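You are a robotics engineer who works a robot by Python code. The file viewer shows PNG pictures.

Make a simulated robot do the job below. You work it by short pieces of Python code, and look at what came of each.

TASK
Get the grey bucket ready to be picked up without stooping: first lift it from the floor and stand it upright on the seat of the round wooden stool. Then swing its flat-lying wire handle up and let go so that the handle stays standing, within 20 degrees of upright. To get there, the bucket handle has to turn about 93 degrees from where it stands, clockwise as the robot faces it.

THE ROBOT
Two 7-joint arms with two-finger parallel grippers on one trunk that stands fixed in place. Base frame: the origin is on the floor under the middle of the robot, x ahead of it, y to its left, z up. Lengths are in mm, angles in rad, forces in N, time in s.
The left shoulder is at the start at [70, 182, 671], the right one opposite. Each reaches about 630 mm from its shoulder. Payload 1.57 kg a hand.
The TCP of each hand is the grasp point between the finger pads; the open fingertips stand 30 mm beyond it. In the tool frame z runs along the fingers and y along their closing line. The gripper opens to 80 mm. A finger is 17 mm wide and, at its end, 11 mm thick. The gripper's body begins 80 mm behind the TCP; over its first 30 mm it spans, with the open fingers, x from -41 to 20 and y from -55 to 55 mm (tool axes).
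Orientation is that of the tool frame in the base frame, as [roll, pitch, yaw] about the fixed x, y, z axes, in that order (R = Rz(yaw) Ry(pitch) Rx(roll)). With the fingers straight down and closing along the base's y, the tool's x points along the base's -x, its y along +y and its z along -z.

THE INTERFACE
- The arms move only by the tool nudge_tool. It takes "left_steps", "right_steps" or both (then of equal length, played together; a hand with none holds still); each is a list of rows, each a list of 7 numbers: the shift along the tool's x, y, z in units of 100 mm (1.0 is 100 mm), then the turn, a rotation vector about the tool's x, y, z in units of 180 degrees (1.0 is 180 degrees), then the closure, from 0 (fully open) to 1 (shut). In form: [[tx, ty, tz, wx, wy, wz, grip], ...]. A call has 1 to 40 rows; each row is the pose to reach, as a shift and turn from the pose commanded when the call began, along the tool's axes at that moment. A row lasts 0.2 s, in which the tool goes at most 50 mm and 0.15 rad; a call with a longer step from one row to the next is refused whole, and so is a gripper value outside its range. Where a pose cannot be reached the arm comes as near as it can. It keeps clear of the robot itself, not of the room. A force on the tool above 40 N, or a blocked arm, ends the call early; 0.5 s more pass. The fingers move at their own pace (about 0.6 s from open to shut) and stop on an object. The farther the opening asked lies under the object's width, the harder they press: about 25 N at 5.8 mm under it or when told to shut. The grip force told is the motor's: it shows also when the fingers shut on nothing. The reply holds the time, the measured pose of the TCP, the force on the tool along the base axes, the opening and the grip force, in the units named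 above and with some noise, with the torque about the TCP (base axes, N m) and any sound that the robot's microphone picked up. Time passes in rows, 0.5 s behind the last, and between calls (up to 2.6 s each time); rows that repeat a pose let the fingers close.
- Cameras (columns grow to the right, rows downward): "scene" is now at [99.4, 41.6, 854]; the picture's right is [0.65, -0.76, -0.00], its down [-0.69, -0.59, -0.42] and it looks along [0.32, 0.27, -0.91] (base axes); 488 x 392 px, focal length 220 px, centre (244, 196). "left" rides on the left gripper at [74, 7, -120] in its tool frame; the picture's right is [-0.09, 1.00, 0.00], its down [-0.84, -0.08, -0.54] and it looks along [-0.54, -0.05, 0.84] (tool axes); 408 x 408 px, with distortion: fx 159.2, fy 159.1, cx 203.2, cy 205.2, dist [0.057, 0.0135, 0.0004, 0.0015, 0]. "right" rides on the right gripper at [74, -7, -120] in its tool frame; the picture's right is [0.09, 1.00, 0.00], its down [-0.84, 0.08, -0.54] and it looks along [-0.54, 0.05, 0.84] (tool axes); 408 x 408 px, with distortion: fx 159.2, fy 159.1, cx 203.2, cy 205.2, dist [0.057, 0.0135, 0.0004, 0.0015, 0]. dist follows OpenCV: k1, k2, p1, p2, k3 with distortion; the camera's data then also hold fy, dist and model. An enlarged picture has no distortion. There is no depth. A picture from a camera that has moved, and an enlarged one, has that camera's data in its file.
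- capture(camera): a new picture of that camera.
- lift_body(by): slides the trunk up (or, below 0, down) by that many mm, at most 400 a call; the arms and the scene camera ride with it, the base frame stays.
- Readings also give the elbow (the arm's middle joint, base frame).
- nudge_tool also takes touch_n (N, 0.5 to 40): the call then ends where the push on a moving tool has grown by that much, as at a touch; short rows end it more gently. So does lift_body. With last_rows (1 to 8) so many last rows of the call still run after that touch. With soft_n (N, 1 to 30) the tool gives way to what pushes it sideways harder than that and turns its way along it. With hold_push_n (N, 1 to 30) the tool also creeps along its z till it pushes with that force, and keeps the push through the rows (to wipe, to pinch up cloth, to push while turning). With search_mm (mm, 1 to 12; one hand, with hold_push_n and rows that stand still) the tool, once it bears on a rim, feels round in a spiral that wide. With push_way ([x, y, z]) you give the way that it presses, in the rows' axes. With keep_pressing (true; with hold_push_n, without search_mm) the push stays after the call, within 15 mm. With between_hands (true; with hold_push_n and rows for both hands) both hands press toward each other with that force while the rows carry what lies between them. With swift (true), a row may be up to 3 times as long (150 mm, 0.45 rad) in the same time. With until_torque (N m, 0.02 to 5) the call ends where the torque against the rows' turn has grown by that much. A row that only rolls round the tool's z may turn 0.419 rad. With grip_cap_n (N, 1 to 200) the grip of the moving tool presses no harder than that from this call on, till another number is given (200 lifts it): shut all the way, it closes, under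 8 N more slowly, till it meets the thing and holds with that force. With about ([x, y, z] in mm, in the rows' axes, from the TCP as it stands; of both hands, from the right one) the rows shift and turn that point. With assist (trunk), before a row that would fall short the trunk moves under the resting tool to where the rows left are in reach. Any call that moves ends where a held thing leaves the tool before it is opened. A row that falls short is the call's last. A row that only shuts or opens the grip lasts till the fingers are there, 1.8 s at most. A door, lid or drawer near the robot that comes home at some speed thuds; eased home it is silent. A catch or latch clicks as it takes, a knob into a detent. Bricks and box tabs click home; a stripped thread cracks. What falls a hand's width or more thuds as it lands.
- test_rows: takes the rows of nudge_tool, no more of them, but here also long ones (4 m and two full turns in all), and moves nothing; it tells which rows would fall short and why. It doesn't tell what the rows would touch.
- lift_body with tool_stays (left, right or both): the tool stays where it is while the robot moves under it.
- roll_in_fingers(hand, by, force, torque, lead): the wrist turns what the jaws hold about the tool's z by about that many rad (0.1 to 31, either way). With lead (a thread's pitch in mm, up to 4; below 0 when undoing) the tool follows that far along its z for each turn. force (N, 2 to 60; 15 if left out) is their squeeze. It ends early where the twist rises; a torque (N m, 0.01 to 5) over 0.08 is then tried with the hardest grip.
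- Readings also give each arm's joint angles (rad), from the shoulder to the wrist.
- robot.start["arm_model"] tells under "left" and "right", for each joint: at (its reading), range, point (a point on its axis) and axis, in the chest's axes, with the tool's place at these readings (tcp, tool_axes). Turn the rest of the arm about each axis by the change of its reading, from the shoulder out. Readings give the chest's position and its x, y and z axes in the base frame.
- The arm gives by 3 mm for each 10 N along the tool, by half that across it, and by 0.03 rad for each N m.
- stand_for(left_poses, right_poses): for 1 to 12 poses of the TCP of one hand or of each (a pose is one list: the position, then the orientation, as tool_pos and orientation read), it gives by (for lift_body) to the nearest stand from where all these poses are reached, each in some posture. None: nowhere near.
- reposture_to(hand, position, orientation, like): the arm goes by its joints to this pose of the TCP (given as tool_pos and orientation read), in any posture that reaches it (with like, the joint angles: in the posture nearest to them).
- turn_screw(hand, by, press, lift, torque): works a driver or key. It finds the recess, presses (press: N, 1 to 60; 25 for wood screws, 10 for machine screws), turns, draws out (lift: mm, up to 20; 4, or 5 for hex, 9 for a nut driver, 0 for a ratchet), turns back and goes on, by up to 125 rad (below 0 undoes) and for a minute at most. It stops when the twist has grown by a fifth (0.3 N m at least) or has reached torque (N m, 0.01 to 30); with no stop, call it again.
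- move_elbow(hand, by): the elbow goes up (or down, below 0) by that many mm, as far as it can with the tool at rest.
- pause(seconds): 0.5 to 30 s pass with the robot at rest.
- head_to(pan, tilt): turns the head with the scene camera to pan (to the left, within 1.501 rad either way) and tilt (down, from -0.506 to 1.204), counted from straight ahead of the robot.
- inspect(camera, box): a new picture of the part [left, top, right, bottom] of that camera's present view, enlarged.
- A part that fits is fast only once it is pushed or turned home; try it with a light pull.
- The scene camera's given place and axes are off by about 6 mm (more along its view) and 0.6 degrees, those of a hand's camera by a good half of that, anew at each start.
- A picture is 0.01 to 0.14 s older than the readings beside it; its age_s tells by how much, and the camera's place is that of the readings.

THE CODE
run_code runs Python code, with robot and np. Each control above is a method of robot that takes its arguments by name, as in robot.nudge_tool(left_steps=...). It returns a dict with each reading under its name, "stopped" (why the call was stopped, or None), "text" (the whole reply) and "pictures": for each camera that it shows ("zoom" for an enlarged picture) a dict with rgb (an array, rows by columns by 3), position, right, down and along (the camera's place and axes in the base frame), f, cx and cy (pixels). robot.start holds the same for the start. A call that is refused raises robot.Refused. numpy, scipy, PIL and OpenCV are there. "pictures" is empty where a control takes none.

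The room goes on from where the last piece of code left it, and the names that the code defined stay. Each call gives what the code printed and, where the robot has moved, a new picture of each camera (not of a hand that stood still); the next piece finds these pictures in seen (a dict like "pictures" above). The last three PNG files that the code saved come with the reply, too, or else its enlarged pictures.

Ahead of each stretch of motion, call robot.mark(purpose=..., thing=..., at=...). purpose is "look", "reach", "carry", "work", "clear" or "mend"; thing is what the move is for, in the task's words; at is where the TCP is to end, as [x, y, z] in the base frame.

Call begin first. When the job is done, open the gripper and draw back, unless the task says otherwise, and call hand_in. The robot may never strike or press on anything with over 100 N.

Request:
begin()

```text
The code runs in /workdir/runs/start0.
t: 0.0
left_tool_pos: [304.3, 221.7, 730.3]
left_orientation: [3.141, -0.004, -3.141]
left_force: [0.2, 0.1, -0.4]
left_wrist_torque: [-0.02, -0.02, -0.02]
left_grip_width: 80.0
left_grasp_force: 0.2
left_joint angles: [2.796, 0.653, -2.211, 1.33, 2.396, -2.011, 0.552]
left_elbow: [145.8, 298.8, 840.0]
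right_tool_pos: [321.1, -66.1, 739.8]
right_orientation: [-3.141, 0.001, 3.14]
right_force: [1.0, 0.3, 0.9]
right_wrist_torque: [0.0, 0.05, -0.01]
right_grip_width: 79.8
right_grasp_force: 0.0
right_joint angles: [2.545, 0.145, -1.857, 0.969, 2.452, -2.011, 0.887]
right_elbow: [196.9, -192.6, 847.6]
trunk travel left (down, up): [-308.0, 632.0]
chest position: [1.7, -0.1, 670.3]
chest axes: [[1.0, -0.0002, -0.0021], [0.0002, 1.0, -0.0009], [0.0021, 0.0009, 1.0]]
head pan, tilt: [0.71, 1.14]
at 0 s; pictures: scene, right, left
```

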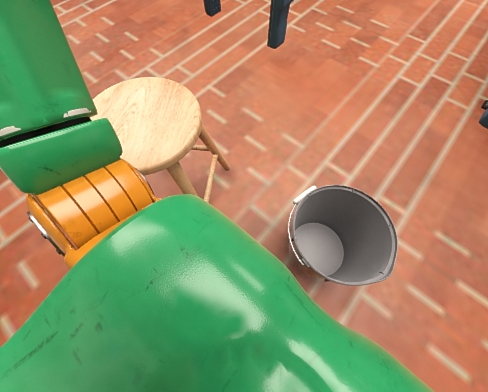

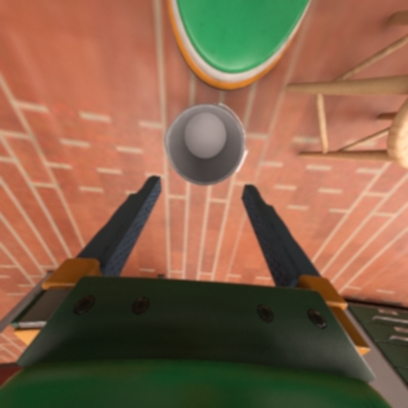

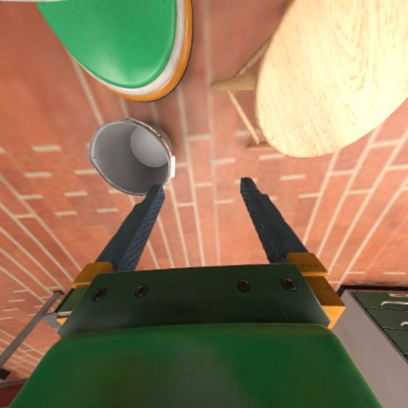

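```python
print(robot.start.keys())
print(robot.start['text'])
for k,v in robot.start['pictures'].items():
    print(k,{a:b for a,b in v.items() if a!='rgb'})
print(robot.start['arm_model'])
z1=robot.inspect(camera='scene',box=[275,170,415,300])
z2=robot.inspect(camera='left',box=[75,105,195,215])
z3=robot.inspect(camera='right',box=[150,90,260,200])
for z in (z1,z2,z3):
    print({a:b for a,b in z['pictures']['zoom'].items() if a!='rgb'}, z['pictures']['zoom']['rgb'].shape)
```

```text
dict_keys(['stopped', 'text', 't', 'left_tool_pos', 'left_orientation', 'left_force', 'left_wrist_torque', 'left_grip_width', 'left_grasp_force', 'left_joint angles', 'left_elbow', 'right_tool_pos', 'right_orientation', 'right_force', 'right_wrist_torque', 'right_grip_width', 'right_grasp_force', 'right_joint angles', 'right_elbow', 'trunk travel left (down, up)', 'chest position', 'chest axes', 'head pan, tilt', 'pictures', 'arm_model'])
t: 0.0
left_tool_pos: [304.3, 221.7, 730.3]
left_orientation: [3.141, -0.004, -3.141]
left_force: [0.2, 0.1, -0.4]
left_wrist_torque: [-0.02, -0.02, -0.02]
left_grip_width: 80.0
left_grasp_force: 0.2
left_joint angles: [2.796, 0.653, -2.211, 1.33, 2.396, -2.011, 0.552]
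left_elbow: [145.8, 298.8, 840.0]
right_tool_pos: [321.1, -66.1, 739.8]
right_orientation: [-3.141, 0.001, 3.14]
right_force: [1.0, 0.3, 0.9]
right_wrist_torque: [0.0, 0.05, -0.01]
right_grip_width: 79.8
right_grasp_force: 0.0
right_joint angles: [2.545, 0.145, -1.857, 0.969, 2.452, -2.011, 0.887]
right_elbow: [196.9, -192.6, 847.6]
trunk travel left (down, up): [-308.0, 632.0]
chest position: [1.7, -0.1, 670.3]
chest axes: [[1.0, -0.0002, -0.0021], [0.0002, 1.0, -0.0009], [0.0021, 0.0009, 1.0]]
head pan, tilt: [0.71, 1.14]
scene {'position': array([ 99.4,  41.6, 854. ]), 'right': array([ 6.520e-01, -7.582e-01, -7.000e-04]), 'down': array([-0.6897, -0.5927, -0.416 ]), 'along': array([ 0.315 ,  0.2717, -0.9094]), 'f': 219.5, 'cx': 244.0, 'cy': 196.0, 'age_s': 0.031}
right {'position': array([248.4, -70.8, 858.9]), 'right': array([-0.0911,  0.9958, -0.0018]), 'down': array([0.836 , 0.0775, 0.5431]), 'along': array([ 0.5409,  0.048 , -0.8396]), 'f': 159.2, 'cx': 203.2, 'cy': 205.2, 'fy': 159.1, 'dist': array([0.057 , 0.0135, 0.0004, 0.0015, 0.    ]), 'model': 'radial', 'age_s': 0.041}
left {'position': array([229.8, 228.8, 851.8]), 'right': array([ 0.0919,  0.9957, -0.0018]), 'down': array([ 0.8378, -0.0763,  0.5405]), 'along': array([ 0.538 , -0.0513, -0.8414]), 'f': 159.2, 'cx': 203.2, 'cy': 205.2, 'fy': 159.1, 'dist': array([0.057 , 0.0135, 0.0004, 0.0015, 0.    ]), 'model': 'radial', 'age_s': 0.035}
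{'left': {'at': [2.79584, 0.65275, -2.21151, 1.32977, 2.39599, -2.01079, 0.55083], 'range': [[-1.15192, 2.96706], [-0.40143, 2.56563], [-2.56563, 2.56563], [0.03491, 2.51327], [-2.86234, 2.86234], [-2.00713, 2.00713], [-3.00197, 3.00197]], 'point': [[68.6, 129.2, 0.1], [68.6, 181.4, 0.1], [86.1, 221.2, 49.1], [143.3, 299.7, 169.3], [194.9, 285.7, 211.8], [300.5, 220.8, 270.4], [300.6, 220.8, 215.4]], 'axis': [[0.0, -1.0, -0.0009], [-0.9415, -0.0003, 0.337], [-0.2677, -0.6067, -0.7485], [0.6324, 0.4754, -0.6116], [-0.7698, 0.4738, -0.4276], [-0.5233, -0.8522, -0.0023], [-0.0028, -0.0009, 1.0]], 'slides': [False, False, False, False, False, False, False], 'tcp': [301.1, 221.0, 60.4], 'tool_axes': [[-1.0, -0.0001, -0.0028], [-0.0001, 1.0, 0.0009], [0.0028, 0.0009, -1.0]]}, 'right': {'at': [2.54399, 0.14416, -1.85738, 0.96901, 2.45289, -2.00975, 0.8861], 'range': [[-1.15192, 2.96706], [-0.40143, 2.56563], [-2.56563, 2.56563], [0.03491, 2.51327], [-2.86234, 2.86234], [-2.00713, 2.00713], [-3.00197, 3.00197]], 'point': [[68.6, -130.4, -0.2], [68.6, -182.6, -0.2], [105.0, -192.1, 53.5], [196.8, -192.9, 177.7], [239.9, -162.4, 221.0], [318.2, -66.3, 279.6], [318.4, -66.3, 224.6]], 'axis': [[0.0, -1.0, -0.0009], [0.8279, 0.0005, -0.5609], [0.5551, -0.1444, 0.8192], [-0.7714, 0.2792, 0.5719], [0.5708, 0.7008, 0.4278], [0.7744, -0.6327, 0.0033], [0.0046, 0.0003, -1.0]], 'slides': [False, False, False, False, False, False, False], 'tcp': [319.1, -66.3, 69.6], 'tool_axes': [[-1.0, 0.0004, -0.0046], [0.0004, 1.0, 0.0003], [0.0046, 0.0003, -1.0]]}}
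{'position': array([ 99.4,  41.6, 854. ]), 'right': array([ 6.520e-01, -7.582e-01, -7.000e-04]), 'down': array([-0.6897, -0.5927, -0.416 ]), 'along': array([ 0.315 ,  0.2717, -0.9094]), 'f': 662.0, 'cx': -60.6, 'cy': 78.4, 'age_s': 0.031} (392, 488, 3)
{'position': array([229.8, 228.8, 851.8]), 'right': array([ 0.0919,  0.9957, -0.0018]), 'down': array([ 0.8378, -0.0763,  0.5405]), 'along': array([ 0.538 , -0.0513, -0.8414]), 'f': 562.2, 'cx': 436.6, 'cy': 359.6, 'age_s': 0.035} (408, 408, 3)
{'position': array([248.4, -70.8, 858.9]), 'right': array([-0.0911,  0.9958, -0.0018]), 'down': array([0.836 , 0.0775, 0.5431]), 'along': array([ 0.5409,  0.048 , -0.8396]), 'f': 594.9, 'cx': 197.6, 'cy': 422.5, 'age_s': 0.041} (408, 408, 3)
at 0 s; pictures: 002_zoom.png, 003_zoom.png, 004_zoom.png
```

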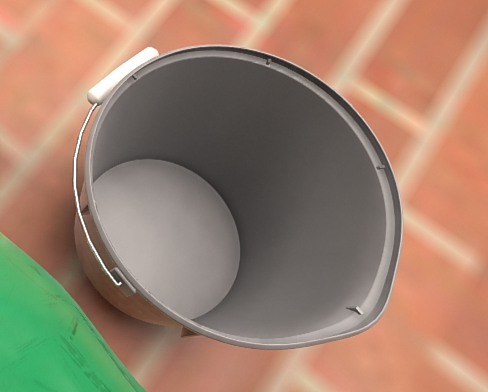

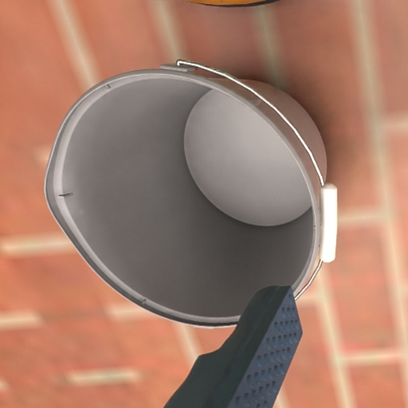

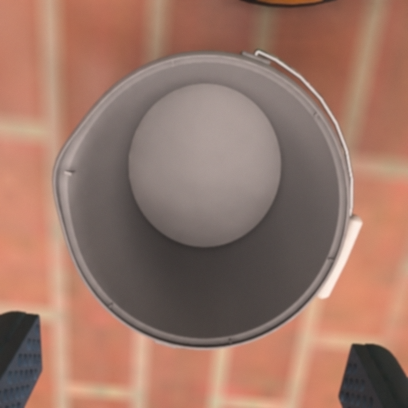

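```python
import cv2
from PIL import Image
from scipy.spatial.transform import Rotation as Rot
from scipy.optimize import least_squares
def ray(p,u,v):
    if 'dist' in p and p.get('dist') is not None:
        K=np.array([[p['f'],0,p['cx']],[0,p.get('fy',p['f']),p['cy']],[0,0,1.]])
        x,y=cv2.undistortPoints(np.array([[[u,v]]],float),K,np.array(p['dist'],float))[0,0]
    else:
        x=(u-p['cx'])/p['f'];y=(v-p['cy'])/p['f']
    d=np.array(p['along'])+x*np.array(p['right'])+y*np.array(p['down'])
    return np.array(p['position'],float),d/np.linalg.norm(d)
def proj(p,X):
    X=np.atleast_2d(X)-np.array(p['position'])
    c=np.stack([X@p['right'],X@p['down'],X@p['along']],1)
    x=c[:,0]/c[:,2];y=c[:,1]/c[:,2]
    if 'dist' in p and p.get('dist') is not None:
        k1,k2,p1,p2,k3=p['dist'];r2=x*x+y*y;s=1+k1*r2+k2*r2*r2+k3*r2**3
        x,y=x*s+2*p1*x*y+p2*(r2+2*x*x),y*s+p1*(r2+2*y*y)+2*p2*x*y
    return np.stack([p['cx']+p['f']*x,p['cy']+p.get('fy',p['f'])*y],1)
def tri(*obs):
    A=np.zeros((3,3));b=np.zeros(3);rs=[]
    for p,u,v in obs:
        o,d=ray(p,u,v);M=np.eye(3)-np.outer(d,d);A+=M;b+=M@o;rs.append((o,M))
    X=np.linalg.solve(A,b)
    return X.round(1),[round(float(np.linalg.norm(M@(X-o))),1) for o,M in rs]
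def onz(p,u,v,z):
    o,d=ray(p,u,v);return o+d*(z-o[2])/d[2]
S,L,R=[z['pictures']['zoom'] for z in (z1,z2,z3)]
print('spout mark',tri((S,358,311),(L,63,194),(R,68,172)))
print('grip near end',tri((S,92,98),(L,330,186),(R,357,219)))
print('grip far end',tri((S,154,51),(L,329,261),(R,323,295)))
print('pivot',tri((S,118,284),(L,179,62),(R,257,52)))
print('bottom centre',tri((S,160,240),(L,255,155),(R,205,165)))
zs=robot.inspect(camera='scene',box=[80,60,240,210])['pictures']['zoom']
zl=robot.inspect(camera='left',box=[200,0,408,200])['pictures']['zoom']
zr=robot.inspect(camera='right',box=[270,20,408,190])['pictures']['zoom']
```

```text
spout mark (array([ 367.6, -185.7,  260. ]), [7.0, 4.7, 2.7])
grip near end (array([385.8,  97.5, 254.8]), [5.0, 3.1, 2.2])
grip far end (array([467.4,  80. , 256.5]), [5.6, 3.4, 3.4])
pivot (array([256.8, -21.5, 255.5]), [4.6, 3.0, 3.1])
bottom centre (array([391.4, -52.4,  26.9]), [10.0, 6.4, 5.7])
at 0 s; pictures: 005_zoom.png, 006_zoom.png, 007_zoom.png
```

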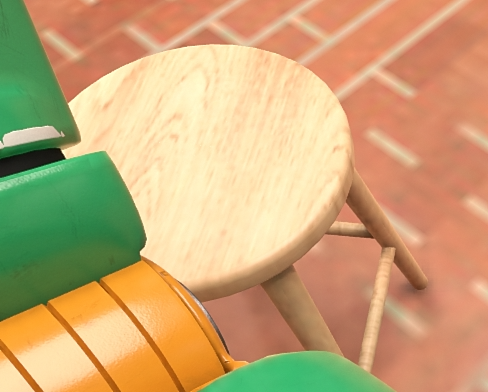

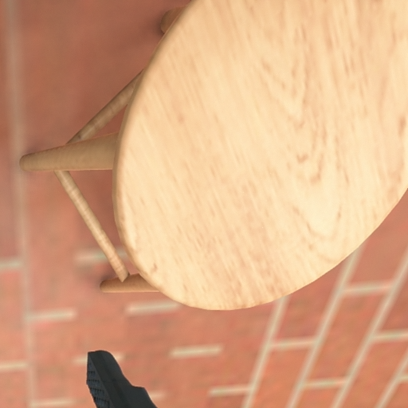

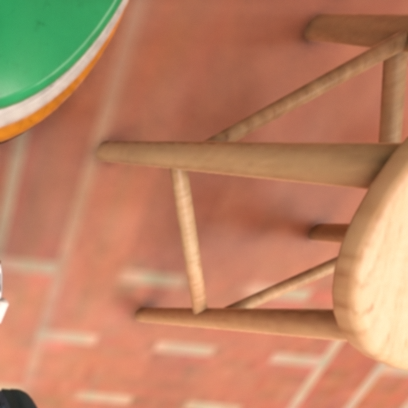

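```python
def fitc(obs,x0):
    def res(x):
        return [np.linalg.norm(onz(p,u,v,x[2]+dz)[:2]-x[:2])-x[3] for p,pts,dz in obs for u,v in pts]
    r=least_squares(res,x0);return r.x.round(1),np.round(r.fun,1)
print(fitc([(zs,[(70,103),(100,78),(150,54),(215,44),(280,55),(325,85),(346,120)],0),
 (zl,[(170,298),(220,310),(280,299),(340,262),(408,188)],0),(zl,[(195,0),(150,65),(120,140),(113,200),(135,265)],-10),
 (zr,[(408,140),(370,187),(345,240),(333,295),(345,335),(380,360)],-15)],[250,450,550,160]))
print('feet',tri((zl,22,163),(zr,98,152)),tri((zs,421,286),(zl,101,287),(zr,137,315)))
print(fitc([(S,[(88,180),(95,125),(130,75),(210,45),(290,62),(350,105),(392,170),(402,230),(260,348),(190,328),(130,280)],0),
(L,[(60,135),(100,85),(150,69),(230,84),(290,130),(320,190),(318,255),(215,327),(150,311),(100,275)],0),
(R,[(205,52),(130,74),(290,80),(335,130),(350,200),(330,275),(280,326),(200,348),(130,325),(90,285)],0)],[390,-45,265,130]))
a=robot.inspect(camera='scene',box=[280,215,340,280])['pictures']['zoom']
b=robot.inspect(camera='scene',box=[285,175,345,230])['pictures']['zoom']
c=robot.inspect(camera='left',box=[115,108,180,173])['pictures']['zoom']
```

```text
(array([226.9, 472.9, 462.1, 141.5]), array([-0.1,  2.4,  4. ,  2.4,  0.8, -0.9, -0.4, -0.1, -1.5, -0.7, -2.8,
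       -3.1, -3.1, -2.9, -0.8,  1.4, -0.4,  1.6,  3.9,  1.6,  1.3, -0.7,
       -2. ]))
feet (array([188.5, 260.5,  21.4]), [0.8, 0.8]) (array([436.2, 425.1,  31.5]), [1.6, 1.1, 1.1])
(array([397. , -51.4, 271.2, 138. ]), array([-7.5, -7.6, -5.9, -0.1,  4.5,  7.3,  9.3,  9.1,  2.3, -0.2, -3.4,
       -5.5, -3.4, -0.6,  5. ,  8.7,  7. ,  1.7, -2.9, -3.8, -4.5,  1.6,
        1.5,  1.5,  3. ,  1. , -0.4, -3.1, -4.1, -5.2, -5.2]))
at 0 s; pictures: 008_zoom.png, 009_zoom.png, 010_zoom.png
```

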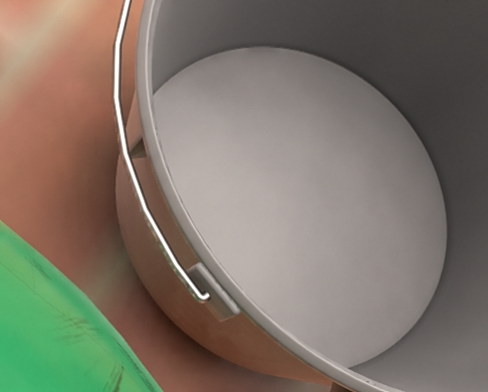

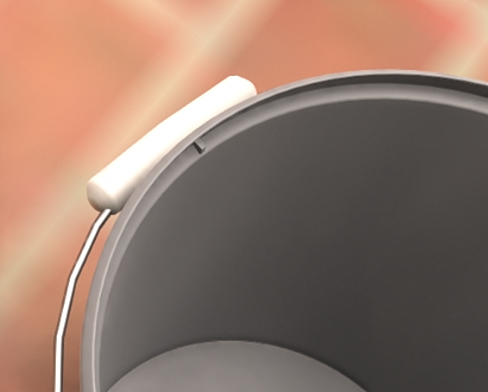

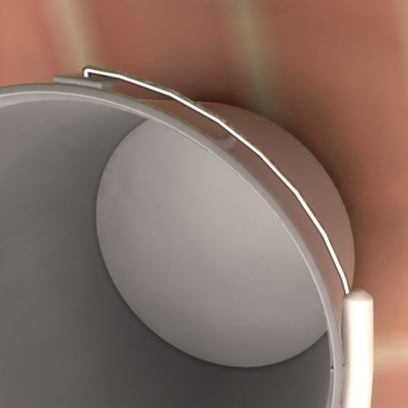

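```python
AM=robot.start['arm_model']
def fk(hand,q):
    m=AM[hand];Rm=np.eye(3);t=np.zeros(3);pts=[]
    for i in range(7):
        p=np.array(m['point'][i]);ax=np.array(m['axis'][i]);ax=ax/np.linalg.norm(ax)
        pts.append(Rm@p+t)
        Ri=Rot.from_rotvec(ax*(q[i]-m['at'][i])).as_matrix()
        t=Rm@(p-Ri@p)+t;Rm=Rm@Ri
    return Rm@np.array(m['tcp'])+t,Rm@np.array(m['tool_axes']).T,np.array(pts)
def ik(hand,P,Rt,cz,q0,w=0.02):
    rg=np.array(AM[hand]['range']);q0=np.clip(q0,rg[:,0]+1e-3,rg[:,1]-1e-3)
    Pc=np.array(P)-[1.7,0,cz]
    def res(q):
        p,Rm,_=fk(hand,q)
        return np.r_[(p-Pc)/50,Rot.from_matrix(Rm@Rt.T).as_rotvec()*4,w*(q-q0)]
    r=least_squares(res,q0,bounds=(rg[:,0],rg[:,1]))
    p,Rm,pts=fk(hand,r.x)
    return r.x,np.linalg.norm(p-Pc),np.linalg.norm(Rot.from_matrix(Rm@Rt.T).as_rotvec()),pts+[1.7,0,cz]
def ortho(p,z,xr=(-400,900),yr=(-500,1000),s=2.5):
    xs=np.arange(xr[1],xr[0],-s);ys=np.arange(yr[1],yr[0],-s)
    X,Y=np.meshgrid(xs,ys,indexing='ij');P=np.stack([X.ravel(),Y.ravel(),np.full(X.size,z)],1)
    uv=proj(p,P).astype(np.float32);bad=((P-p['position'])@p['along'])<50;uv[bad]=-10
    uv=uv.reshape(X.shape+(2,))
    return cv2.remap(np.ascontiguousarray(p['rgb']),uv[...,0],uv[...,1],cv2.INTER_CUBIC)
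P0=robot.start['pictures']
Image.fromarray(np.hstack([ortho(P0[k],0,s=3) for k in('scene','left','right')])).save('o.png')
Image.fromarray(np.hstack([ortho(p,262,(220,570),(-230,130),0.8) for p in(S,L,R)])).save('o2.png')
m=AM['left'];pp=np.array(m['point']);print(np.linalg.norm(pp[3]-pp[1]),np.linalg.norm(pp[5]-pp[3]))
```

```text
219.55322817030043 202.87498613678324
at 0 s; pictures: o.png, o2.png
```

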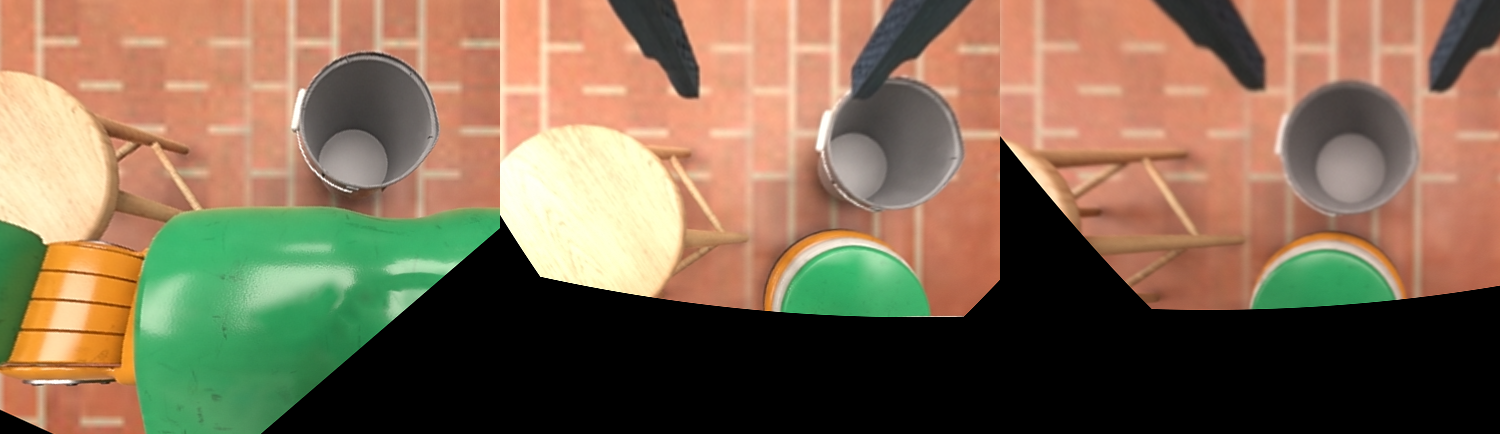

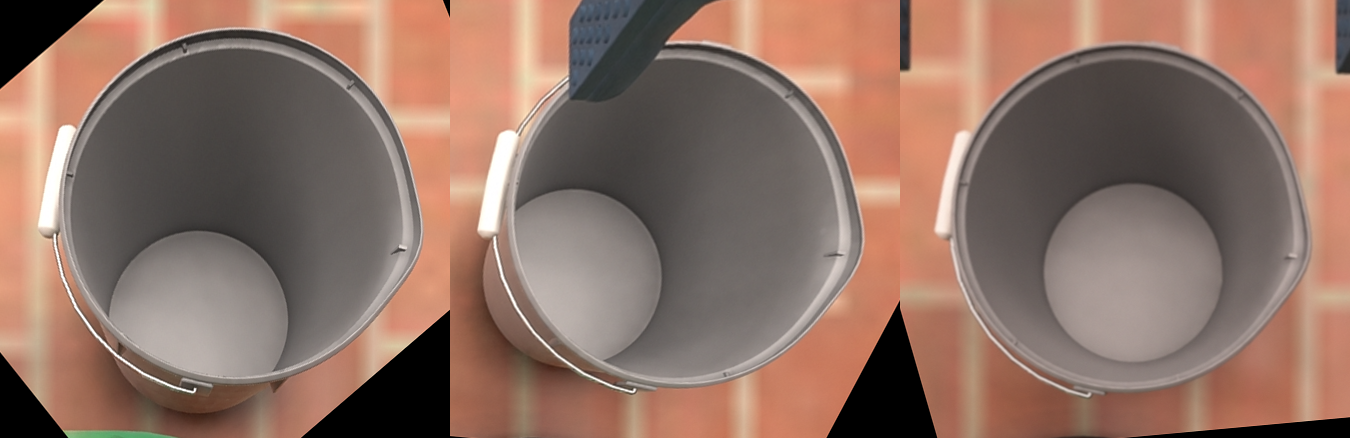

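```python
a2=robot.inspect(camera='scene',box=[305,250,365,298])['pictures']['zoom']
b2=robot.inspect(camera='left',box=[83,112,143,172])['pictures']['zoom']
c2=robot.inspect(camera='right',box=[162,98,227,163])['pictures']['zoom']
```

```text
at 0 s; pictures: 011_zoom.png, 012_zoom.png, 013_zoom.png
```

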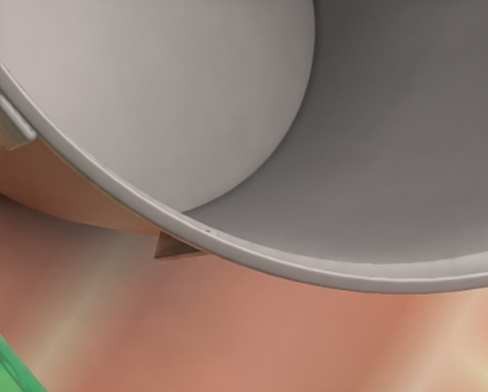

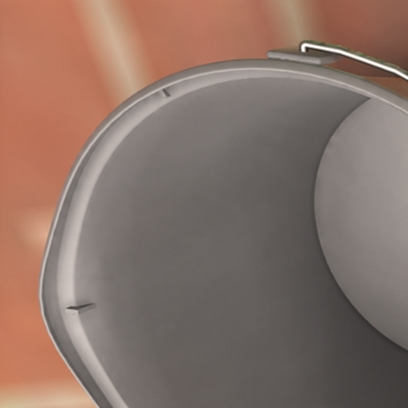

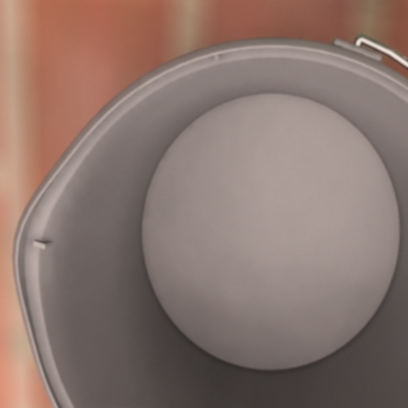

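```python
from scipy.spatial.transform import Slerp
D=np.deg2rad
def e(a): return np.array([np.cos(D(a)),np.sin(D(a)),0.])
Z=np.array([0,0,1.])
def rimR(a,tilt):
    z=-Z*np.cos(D(tilt))-e(a)*np.sin(D(tilt));x=e(a-90);return np.stack([x,np.cross(z,x),z],1)
def hpose(C,hd,psi,al,co,rad=146,back=20):
    z=e(hd+180+psi);y=Z;R0=np.stack([np.cross(y,z),y,z],1)
    ax=np.cross(e(hd),Z)
    Rt=Rot.from_rotvec(ax*D(co)).as_matrix()@R0
    H=C+rad*(e(hd)*np.cos(D(al))+Z*np.sin(D(al)))
    return H-back*Rt[:,2],Rt
def rpy(Rm): return Rot.from_matrix(Rm).as_euler('xyz')
def rows_for(P0_,R0_,poses):
    return [list(np.r_[R0_.T@(P-P0_)/100,Rot.from_matrix(R0_.T@Rm).as_rotvec()/np.pi,g]) for P,Rm,g in poses]
q0=np.array(robot.start['left_joint angles']);rg=np.array(AM['left']['range'])
BC=np.array([394,-53,0.]);SC=np.array([227,473,0.])
Pg=BC+130*e(186)+Z*238;Rg=rimR(186,9)
for cz in(670,600,550):
    q,ep,er,pts=ik('left',Pg,Rg,cz,q0);print(cz,q.round(2),round(ep,1),round(er,3),pts[3].round())
print(robot.stand_for(left_poses=[list(Pg)+list(rpy(Rg))])['text'])
qg=ik('left',Pg,Rg,670,q0)[0]
for cz in (900,970,1040):
  for ga in (240,260,280,300):
    Pp=SC+130*e(ga)+Z*698
    qp,ep,er,_=ik('left',Pp,rimR(ga,9),cz,qg)
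    for psi in (0,30,50,70):
        q=qp;out=[];me=0;mg=9;qs=[]
        for al in (0,30,60,90):
            P,Rt=hpose(SC+Z*715,ga-108,psi,al,al)
            q,e1,e2,pts=ik('left',P,Rt,cz,q if al else np.array([-0.3,0.6,0,1.3,qp[4],qp[5],qp[6]]));me=max(me,e1+100*e2);mg=min(mg,np.min(np.minimum(q-rg[:,0],rg[:,1]-q)));qs.append(q.round(1))
        if me<3: print(cz,ga,psi,'margin',round(mg,2),qp.round(1),qs[0],qs[-1])
```

```text
670 [ 1.17 -0.4  -2.37  1.18  1.23 -0.92  0.45] 0.0 0.0 [244.  82. 579.]
600 [ 1.53 -0.4  -2.3   1.51  1.4  -0.93  0.57] 0.0 0.0 [264.  81. 577.]
550 [ 1.74 -0.37 -2.19  1.66  1.53 -0.97  0.57] 0.0 0.0 [267.  86. 570.]
by: -100.0
900 260 50 margin 0.0 [ 1.6  1.9 -1.5  2.5  1.4 -1.6  0.3] [-1.2  0.4  1.1  1.1 -0.   1.2 -0.5] [-1.2  1.1  2.   2.4 -2.   2.   1.1]
at 0 s; pictures: scene
```

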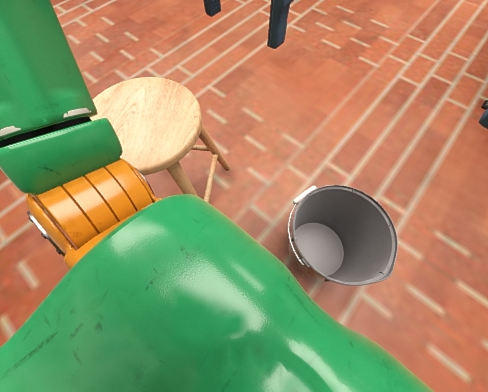

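```python
def axes_at(hand,q):
    m=AM[hand];Rm=np.eye(3);A=[]
    for i in range(7):
        ax=np.array(m['axis'][i]);ax/=np.linalg.norm(ax);A.append(Rm@ax);Rm=Rm@Rot.from_rotvec(ax*(q[i]-m['at'][i])).as_matrix()
    return np.array(A)
np.set_printoptions(suppress=True,linewidth=160)
p,Rm,pts=fk('left',np.zeros(7));print(p.round(1),Rm.round(2),pts.round(1),axes_at('left',np.zeros(7)).round(2),sep='\n')
```

```text
[  69.9  182.1 -629.9]
[[-1.  0.  0.]
 [ 0.  1.  0.]
 [-0.  0. -1.]]
[[  68.6  129.2    0.1]
 [  68.6  181.4    0.2]
 [  68.7  181.5  -65.3]
 [  91.4  181.7 -218.2]
 [  69.2  181.8 -282.8]
 [  69.5  181.9 -419.9]
 [  69.5  181.9 -474.9]]
[[ 0. -1. -0.]
 [ 1.  0.  0.]
 [-0. -0.  1.]
 [-0. -1. -0.]
 [-0. -0.  1.]
 [-0. -1. -0.]
 [-0. -0.  1.]]
at 0 s; pictures: none, as the robot has not moved
```

```python
def Ry(a): return Rot.from_rotvec([0,-a,0]).as_matrix()
U=np.array([22.5,0,-218.3]);F=np.array([-22.3,0,-201.8])
_q4=np.linspace(0.22,2.513,300);_d=np.array([np.linalg.norm(U+Ry(a)@F) for a in _q4])
R00=np.diag([-1.,1,-1])
def wrap(a): return (a+np.pi)%(2*np.pi)-np.pi
def allik(P,Rt,cz,n=72):
    Sh=np.array([70.3,181.4,cz]);W=P-210*Rt[:,2]-Sh;d=np.linalg.norm(W)
    if d>_d[0] or d<_d[-1]: return np.zeros((0,7)),np.zeros((0,3))
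    q4=np.interp(d,_d[::-1],_q4[::-1]);w0=U+Ry(q4)@F
    ax=np.cross(w0,W);an=np.arctan2(np.linalg.norm(ax),w0@W)
    Rs=Rot.from_rotvec(np.outer(np.linspace(0,2*np.pi,n,endpoint=False),W/d))*Rot.from_rotvec(ax/np.linalg.norm(ax)*an)
    a=Rs.as_euler('YXZ');Rw=(Rs*Rot.from_matrix(Ry(q4))).inv()*Rot.from_matrix(Rt@R00.T);b=Rw.as_euler('ZYZ')
    E=Rs.apply(U)+Sh;Q=[];EE=[]
    for s in (np.c_[-a[:,0],a[:,1],a[:,2]],np.c_[-a[:,0]-np.pi,np.pi-a[:,1],a[:,2]+np.pi]):
        for w in (np.c_[b[:,0],-b[:,1],b[:,2]],np.c_[b[:,0]+np.pi,b[:,1],b[:,2]+np.pi]):
            Q.append(wrap(np.c_[s,np.full(n,q4),w]));EE.append(E)
    Q=np.vstack(Q);EE=np.vstack(EE);ok=((Q>rg[:,0])&(Q<rg[:,1])).all(1)
    return Q[ok],EE[ok]
def marg(Q): return np.minimum(Q-rg[:,0],rg[:,1]-Q).min(1)
def bestpath(poses,czs,step=0.55,qs=None):
    Ls=[allik(P,Rt,cz) for (P,Rt),cz in zip(poses,czs)]
    if any(len(l[0])==0 for l in Ls): return -1,None
    v=marg(Ls[0][0]);bp=[]
    if qs is not None: v=np.where(np.abs(Ls[0][0]-qs).max(1)<step,v,-1)
    for i in range(1,len(Ls)):
        dd=np.abs(Ls[i][0][:,None]-Ls[i-1][0][None]).max(2)
        M=np.where(dd<step,v[None]-1e-3*dd,-1);bp.append(M.argmax(1));v=np.minimum(M.max(1),marg(Ls[i][0]))
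    j=v.argmax();best=v[j];out=[np.r_[Ls[-1][0][j],Ls[-1][1][j]]]
    for i in range(len(Ls)-2,-1,-1):
        j=bp[i][j];out.append(np.r_[Ls[i][0][j],Ls[i][1][j]])
    return best,np.array(out[::-1])
Q,E=allik(Pg,Rg,600);print(Q[:3].round(2),fk('left',Q[0])[0],Pg)
res=[]
for cz in (700,780,860,940,1020):
  for hd in range(80,290,15):
    for psi in (-90,-70,-50,-25,0,25,50,70,90):
      for k in (1,0.5):
        ps=[hpose(SC+Z*715,hd,psi,al,al*k) for al in np.linspace(0,90,7)]
        m,pa=bestpath(ps,[cz]*7)
        if m>0.12: res.append((round(m,2),cz,hd,psi,k,pa[0].round(1),pa[-1].round(1)))
best={}
for r in res:
    key=(r[2],r[3])
    if key not in best or r[0]>best[key][0]: best[key]=r
for k_ in sorted(best): print(*best[k_])
```

```text
[[ 0.08 -0.4  -0.84  1.51 -0.34 -1.77 -0.66]
 [ 0.13 -0.36 -0.89  1.51 -0.26 -1.79 -0.6 ]
 [ 0.18 -0.33 -0.94  1.51 -0.19 -1.8  -0.54]] [ 263.6839088   -66.12259964 -361.94630207] [264.7121536  -66.58870022 238.        ]
0.34 700 110 90 1 [  2.6   2.2  -1.1   1.2  -1.5   1.5   0.7   3.1 366.9 603.9] [  2.4   2.   -0.8   1.9  -1.6   1.6   0.1   8.1 387.7 658.1]
0.34 700 125 70 1 [  2.4   2.2  -0.9   1.1  -1.4   1.6   0.6 -17.6 365.3 618.6] [  1.3   2.1  -0.1   1.8  -1.6   1.6   0.4 -31.5 368.  754.6]
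0.26 700 125 90 1 [ -0.6   0.6   2.    1.8  -1.6   1.2   1.  -34.  321.7 567.4] [ -0.7   1.2   2.3   2.2  -1.9   1.7   0.4  18.2 391.8 665.5]
0.31 860 140 50 0.5 [ -0.8   0.7   1.7   0.6  -0.9   1.7  -0.1 -41.4 341.7 760.1] [ -0.8   0.8   2.1   2.1  -1.5   1.6   0.9 -34.8 356.9 780.6]
0.21 780 140 70 0.5 [ -0.5   0.4   2.1   1.7   1.8  -1.4  -2.5 -31.7 283.4 614.6] [ -0.8   1.1   2.2   2.3   1.3  -1.7  -1.9  -3.8 380.  723.1]
0.13 700 140 90 1 [ -0.2   0.6   2.1   2.2   1.1  -1.5  -1.9  25.6 318.3 534.5] [ -0.9   1.3   2.3   2.4   0.9  -1.9  -2.5  31.7 397.3 691.1]
0.19 700 155 25 0.5 [  1.9   2.4  -1.    0.7  -0.7   1.8   0.3 -70.1 347.6 670.9] [  0.5   2.4   0.    0.7  -0.9   1.8   0.7   9.3 333.9 845.5]
0.17 860 155 50 0.5 [ -0.2   0.4   2.3   1.4   1.6  -1.8  -2.8   8.  280.2 674.2] [ -0.7   0.9   2.    2.3   1.3  -1.8  -1.9  -7.4 367.5 773.5]
0.32 940 170 25 0.5 [ -0.7   0.3   1.6   0.9  -0.8   1.6  -0.3 -66.4 264.6 789.9] [ -0.8   0.8   1.8   2.2  -1.7   1.7   1.2 -35.  346.5 840.9]
0.23 940 185 0 0.5 [ -0.9   0.3   1.3   0.8  -0.5   1.7  -0.5 -81.  274.1 810.9] [ -0.8   0.9   1.9   1.8  -1.5   1.8   1.2 -23.4 365.7 866.3]
0.22 1020 185 90 1 [ -0.7   0.1   0.2   1.7  -1.4  -1.5   0.6 -54.8 199.6 840.6] [ -0.2   0.3   0.1   2.1  -1.3  -1.7  -1.9  49.8 255.8 814.6]
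0.18 940 200 -25 0.5 [ -0.9   0.4   1.2   0.8  -0.5   1.8  -0.5 -84.7 276.3 817. ] [ -0.9   1.    1.9   1.5  -1.3   1.8   1.2 -15.3 374.1 879.2]
0.26 1020 200 0 0.5 [ -0.6  -0.    1.5   0.9  -0.8   1.6  -0.6 -54.8 202.1 840.9] [ -0.5   0.6   1.6   2.2  -1.9   1.7   1.4 -15.1 317.9 870.8]
0.31 1020 200 90 1 [ -0.4  -0.1   0.2   1.6  -1.5  -1.7   0.4  -4.6 168.8 814.1] [  0.2  -0.1   0.4   1.8  -1.7  -1.5  -1.9 127.9 174.1 808.4]
0.17 940 215 -50 0.5 [ -1.    0.4   1.1   0.9  -0.5   1.8  -0.5 -86.4 277.4 820. ] [ -1.    1.    1.8   1.1  -1.1   1.8   1.1 -12.8 377.6 887.5]
0.25 1020 215 -25 0.5 [ -0.7   0.    1.2   0.9  -0.7   1.6  -0.7 -66.3 207.3 850.2] [ -0.8   0.6   1.6   1.9  -1.5   1.5   1.3 -46.8 324.9 902.3]
0.24 1020 215 70 0.5 [ -0.5  -0.1   0.1   1.6  -1.6  -1.7   0.4  -7.8 151.4 817.1] [  0.2   0.1   0.3   2.   -1.4  -1.7  -1.4 140.7 205.2 813.5]
0.16 940 215 90 1 [ -0.2  -0.2   0.3   1.9  -1.7  -1.8  -0.1  46.9 137.1 726.3] [  0.7  -0.2   0.7   1.7  -2.1  -1.4  -2.  224.6 151.7 786.8]
0.22 940 230 -70 0.5 [ -0.9   0.3   1.1   1.2  -0.6   1.8  -0.4 -87.4 260.  809.1] [ -0.9   1.    1.6   1.   -0.8   1.8   1.  -13.7 374.1 877. ]
0.3 1020 230 -50 0.5 [ -0.8   0.1   1.    1.   -0.6   1.6  -0.7 -71.6 217.9 856.6] [ -0.7   0.6   1.6   1.5  -1.3   1.6   1.2 -35.2 326.2 893.3]
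0.14 860 230 70 1 [ -0.2  -0.3   0.1   2.2  -2.   -1.8  -0.5  59.9 125.9 647.9] [  1.5  -0.1   1.1   1.3  -2.5  -1.5  -2.1 289.7 180.2 856.2]
0.29 700 230 90 1 [  0.7  -0.1   0.2   2.1  -2.3  -1.7  -1.1 219.6 162.  540.3] [  1.6   0.1   0.6   0.9  -2.5  -1.6  -2.3 283.1 224.2 732.1]
0.25 940 245 -90 1 [ -0.8   0.2   1.1   1.3  -0.7   1.7  -0.3 -76.6 253.9 794. ] [ -0.9   0.9   1.4   0.9  -0.6   1.8   1.6 -12.5 369.6 863.2]
0.32 1020 245 -70 0.5 [ -0.7   0.    1.    1.1  -0.7   1.6  -0.6 -64.  207.7 848.5] [ -0.6   0.6   1.5   1.4  -1.2   1.6   1.  -25.3 317.6 876.9]
0.14 780 245 50 0.5 [  0.1  -0.2  -0.2   2.3  -2.2  -1.8  -0.9 119.1 134.1 571.3] [  1.6  -0.    0.6   1.4  -2.1  -1.6  -1.7 288.  189.6 806.8]
0.39 1020 260 -90 1 [ -0.7   0.1   1.    1.2  -0.8   1.5  -0.6 -53.9 213.4 841.9] [ -0.7   0.5   1.3   1.2  -0.8   1.5   1.6 -35.  314.  880.3]
0.15 1020 260 -70 0.5 [ -0.9  -0.1   0.7   1.5  -0.4   1.1  -0.9 -86.  168.6 866.4] [ -0.9   0.3   1.4   1.8  -1.    1.    1.1 -86.9 275.3 899. ]
0.17 700 260 25 0.5 [  0.5  -0.1  -0.4   2.3  -2.2  -1.8  -1.4 200.4 149.9 526.1] [  2.3  -0.    1.    0.8  -2.5  -1.7  -1.4 225.2 200.  854.4]
0.25 1020 275 -90 1 [ -0.8  -0.    0.7   1.5  -0.5   1.   -0.8 -74.  187.  854.8] [ -0.8   0.3   1.2   1.6  -0.7   1.    1.5 -77.  265.3 880.6]
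0.17 700 275 0 0.5 [  0.5  -0.1  -0.4   2.3  -2.   -1.8  -1.4 198.8 142.5 526.4] [  2.3  -0.    0.8   1.   -2.2  -1.7  -1.5 221.5 194.5 858.5]
at 0 s; pictures: none, as the robot has not moved
```

```python
for cz in (970,1020):
  for hd in (190,200,210,220):
    for psi in (70,80,90):
        ps=[hpose(SC+Z*715,hd,psi,0,0,back=100)]+[hpose(SC+Z*715,hd,psi,al,al,back=30) for al in np.linspace(0,90,7)]
        m,pa=bestpath(ps,[cz]*8)
        if m>0.05: print(round(m,2),cz,hd,psi,pa[0].round(1),pa[-1].round(1))
from scipy.interpolate import CubicSpline, PchipInterpolator
from scipy.spatial.transform import RotationSpline
def path(keys,n,ease=True):
    Ps=np.array([k[0] for k in keys]);Rs=Rot.from_matrix([k[1] for k in keys]);gs=[k[2] for k in keys]
    d=np.linalg.norm(np.diff(Ps,axis=0),axis=1)/50;a=(Rs[:-1].inv()*Rs[1:]).magnitude()/0.15
    s=np.r_[0,np.cumsum(np.maximum(np.maximum(d,a),1e-3))];s/=s[-1]
    t=np.arange(1,n+1)/n
    if ease:
        w=np.minimum(1,np.minimum(np.arange(n)+0.6,n-np.arange(n)-0.4)/3);t=np.cumsum(w)/w.sum();t[-1]=1
    t=np.clip(t,0,1)
    Pp=CubicSpline(s,Ps,bc_type='natural')(t);Rr=(Slerp(s,Rs) if len(keys)==2 else RotationSpline(s,Rs))(t).as_matrix()
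    return [(Pp[i],Rr[i],float(np.interp(t[i],s,gs))) for i in range(n)]
def meas(r,h='left'): return np.array(r[h+'_tool_pos']),Rot.from_euler('xyz',r[h+'_orientation']).as_matrix()
Pc,Rc=meas(robot.start)
Ppre=Pg-Rg[:,2]*120
ps=path([(Pc,Rc,0),(np.array([290,110,470.]),rimR(225,4),0.1),(Ppre,Rg,0.25)],16)+path([(Ppre,Rg,.25),(Pg,Rg,.25)],4)
print(robot.test_rows(left_steps=rows_for(Pc,Rc,ps))['text'])
for cz in (620,570,520):
    print(cz,[round(float(marg(allik(P,Rg,cz)[0]).max()),2) for P in (Ppre,Pg)])
```

```text
0.05 970 190 90 [ -0.7  -0.1  -0.1   2.   -1.7  -1.8   0.3 -51.5 154.4 789.4] [ -0.    0.4   0.    2.2  -1.3  -1.9  -2.2  90.1 271.7 771. ]
0.12 970 200 90 [ -0.4  -0.3   0.    1.9  -1.8  -1.8   0.2   0.9 120.7 770.8] [  0.3  -0.2   0.5   2.   -1.8  -1.3  -2.1 159.1 142.6 773.1]
0.08 970 210 80 [ -0.4  -0.3  -0.    1.8  -1.8  -1.9   0.2  11.4 111.1 770.7] [  0.6  -0.2   0.6   1.8  -1.9  -1.4  -2.2 214.7 144.  809.1]
0.05 970 210 90 [ -0.2  -0.3   0.1   1.6  -1.8  -1.9   0.1  59.5 109.6 762.9] [  0.6  -0.3   0.7   1.7  -2.1  -1.3  -2.  203.8 133.7 802.5]
0.24 1020 190 90 [ -0.6  -0.1  -0.1   1.7  -1.6  -1.8   0.5 -31.5 153.5 827.6] [ -0.1   0.2   0.1   2.   -1.4  -1.7  -2.   73.9 224.9 804.9]
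0.17 1020 200 80 [ -0.6  -0.2  -0.1   1.6  -1.7  -1.8   0.5 -24.2 131.5 828.3] [  0.2   0.1   0.2   1.9  -1.4  -1.8  -2.1 131.4 209.6 811.1]
0.13 1020 200 90 [ -0.4  -0.3   0.1   1.5  -1.7  -1.8   0.4  18.8 125.1 814.2] [  0.2  -0.2   0.5   1.8  -1.8  -1.4  -1.9 139.9 145.1 815. ]
0.09 1020 210 80 [ -0.3  -0.3   0.    1.5  -1.7  -1.9   0.4  29.9 115.1 814.7] [  0.6  -0.3   0.7   1.7  -1.9  -1.4  -2.  200.5 136.2 849.2]
0.05 1020 210 90 [ -0.1  -0.3   0.2   1.3  -1.7  -2.    0.4  76.5 118.4 809.9] [  0.5  -0.3   0.7   1.6  -2.1  -1.4  -1.8 188.9 139.4 840.2]
every row is in reach
620 [0.23, 0.27]
570 [0.22, 0.28]
520 [0.23, 0.27]
at 0 s; pictures: scene
```

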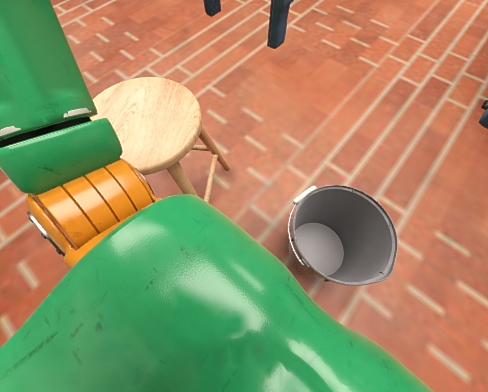

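```python
CMD={'P':Pc,'R':Rc,'g':0}
def show(r):
    print(r['stopped'],{k:r[k] for k in r if k.startswith('left_') or k in('t','chest position')})
    for l in r['text'].split('\n'):
        if not l.startswith(('left_','right_','t:','trunk','chest','head')): print(l)
def go(ps,**kw):
    r=robot.nudge_tool(left_steps=rows_for(CMD['P'],CMD['R'],ps),**kw)
    if r['stopped'] is None: CMD.update(P=ps[-1][0],R=ps[-1][1],g=ps[-1][2])
    else:
        P,Rm=meas(r);CMD.update(P=P,R=Rm)
    show(r);P,Rm=meas(r);print('err',(P-ps[-1][0]).round(1),Rot.from_matrix(Rm@ps[-1][1].T).as_rotvec().round(3))
    return r
def cur(): return (CMD['P'],CMD['R'],CMD['g'])
def test(ps): print(robot.test_rows(left_steps=rows_for(CMD['P'],CMD['R'],ps))['text'])
Ppre=Pg-Rg[:,2]*110
ps=path([cur(),(np.array([290,110,470.]),rimR(225,4),0.1),(Ppre,Rg,0.25)],17)
robot.mark(purpose='reach',thing='grey bucket',at=list(Pg))
r=go(ps)
```

```text
None {'t': 4.0, 'left_tool_pos': [248.7, -69.6, 347.5], 'left_orientation': [2.984, 0.0, 1.677], 'left_force': [0.2, 0.8, 0.1], 'left_wrist_torque': [0.03, 0.0, 0.01], 'left_grip_width': 59.9, 'left_grasp_force': 0.1, 'left_joint angles': [1.518, -0.305, -2.072, 1.679, 1.312, -1.185, 0.62], 'left_elbow': [272.5, 98.3, 649.2], 'chest position': [0.9, -0.4, 671.3]}
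left joints allow a turn about the tool's z of: [3.665, -2.967]
err [ 1.1 -1.2  0.9] [ 0.    -0.001  0.001]
at 4 s; pictures: scene, left
```

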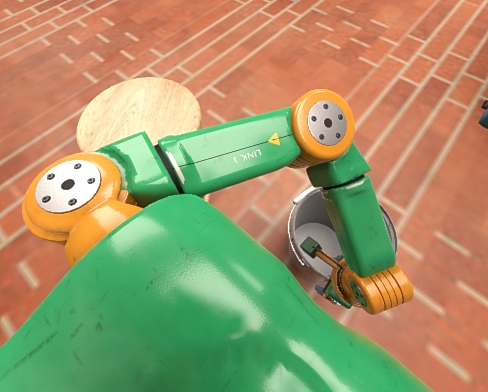

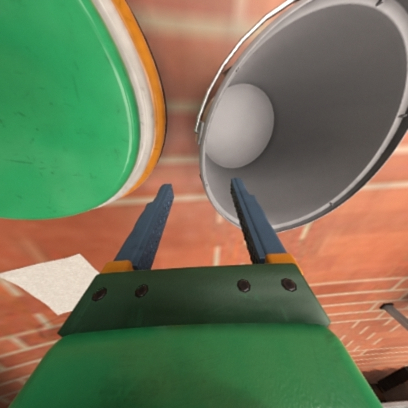

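```python
L1=seen['left'];S1=seen['scene']
d1=robot.inspect(camera='left',box=[150,90,290,230])['pictures']['zoom']
d2=robot.inspect(camera='left',box=[180,0,408,240])['pictures']['zoom']
zs2=robot.inspect(camera='scene',box=[65,60,215,170])['pictures']['zoom']
print({a:b for a,b in d1.items() if a!='rgb'})
```

```text
{'position': array([226.5,   2.3, 469. ]), 'right': array([0.9876, 0.0134, 0.1561]), 'down': array([-0.0711, -0.8493,  0.5231]), 'along': array([ 0.1395, -0.5276, -0.8379]), 'f': 471.4, 'cx': 156.3, 'cy': 332.6, 'age_s': 0.025}
at 4 s; pictures: 020_zoom.png, 021_zoom.png, 022_zoom.png
```

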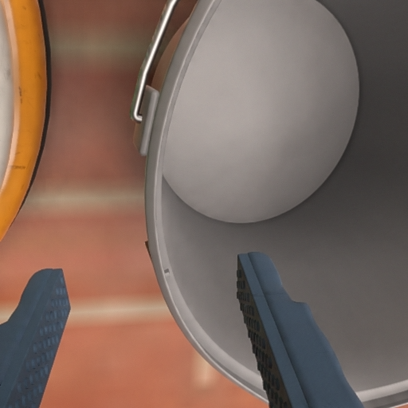

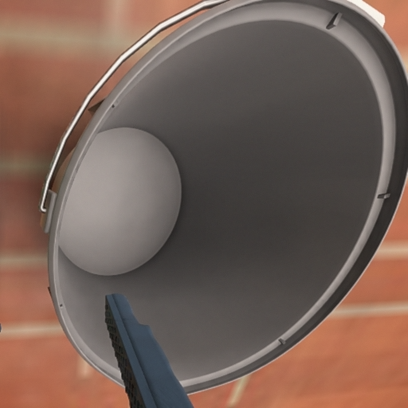

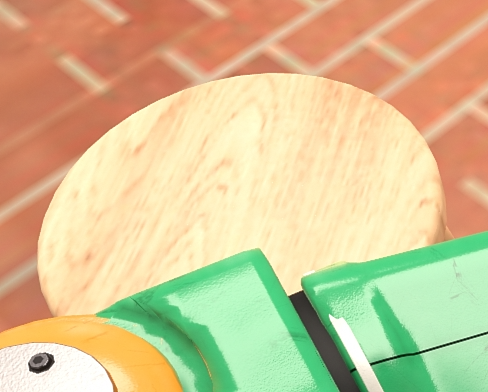

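```python
print('pivot',tri((d1,136,118),(c,87,69),(b2,304,45)), tri((d1,136,118),(c2,360,40)))
print('rib198',tri((d1,167,271),(b2,164,92)),tri((d1,167,271),(c2,216,57)))
print('rib318',tri((d2,282,342),(L,143,302)),tri((d2,282,342),(R,112,305)))
print('rib18',tri((d2,383,197),(R,230,340)))
print('rib78',tri((d2,336,20),(R,332,258)))
print(fitc([(d1,[(199,0),(172,62),(146,165),(145,220),(155,272),(185,338),(230,379)],0),(d2,[(230,0),(150,47),(230,383),(300,340),(360,282),(405,207),(390,40)],0),
(L,[(100,85),(150,69),(230,84),(290,130),(320,190),(318,255),(215,327),(150,311),(100,275)],0)],[390,-45,265,130]))
print('bottom',fitc([(d1,[(163,177),(200,213),(245,223),(300,203),(340,157),(359,90),(345,30),(318,0)],0),(d2,[(125,127),(105,130)],0),
(L,[(184,140),(192,180),(225,214),(265,226),(305,215),(195,108)],0),(R,[(129,165),(205,247),(281,165),(205,83),(151,107),(259,223)],0)],[390,-45,5,100]))
print('seat',fitc([(zs2,[(40,283),(38,250),(55,190),(100,135),(170,92),(270,73),(350,84),(405,117),(435,165)],0),
 (zl,[(170,298),(220,310),(280,299),(340,262),(408,188)],0),(zl,[(195,0),(150,65),(120,140),(113,200),(135,265)],-10),
 (zr,[(408,140),(370,187),(345,240),(333,295),(345,335),(380,360)],-15)],[250,450,550,160]))
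Image.fromarray(np.hstack([ortho(p,265,(220,570),(-230,130),0.6) for p in(d1,d2)])).save('o2.png')
```

```text
pivot (array([257.4, -29.8, 227.6]), [2.1, 0.7, 1.4]) (array([251.9, -22.2, 274. ]), [2.3, 2.3])
rib198 (array([ 273.2, -111.1,  223.3]), [0.1, 0.1]) (array([266.7, -92.2, 263.2]), [1.3, 1.3])
rib318 (array([ 502.5, -152.9,  248. ]), [1.6, 1.6]) (array([ 492.3, -144. ,  259.1]), [4.0, 4.0])
rib18 (array([524.7, -14.4, 254.4]), [4.2, 4.2])
rib78 (array([425.8,  78.8, 252.4]), [4.4, 4.4])
(array([397.8, -55.1, 260.9, 141.7]), array([-0.4, -0.3,  1.1,  1.6,  1.4,  2.4,  1.5, -3.5, -1.1,  4.7, -0.3,  2.6,  3.5, -6.6, -6.3, -4. ,  1.5,  5.6,  4.6,  0.3, -1.9, -2.6, -3.7]))
bottom (array([399.7, -56. ,   0.2, 102.6]), array([ 4.4,  4.5,  4.2,  2. , -1.4, -3. , -3.8, -4.2, -4.2, -3.1, -2.3,  2. ,  1.5,  1.2,  4.1, -4.9, -7.6, -0.7,  7.2,  1.9, -3.2,  5.4]))
seat (array([226.6, 473. , 462.5, 141.8]), array([ 0.1, -0.7,  0.7,  2.8,  4.6,  1.5,  1.3,  0.1, -0.5, -0.1, -1.6, -0.9, -3.3, -3.8, -3.5, -3.2, -0.9,  1.4, -0.4,  1.6,  4.1,  1.8,  1.5, -0.5, -2. ]))
at 4 s; pictures: o2.png
```

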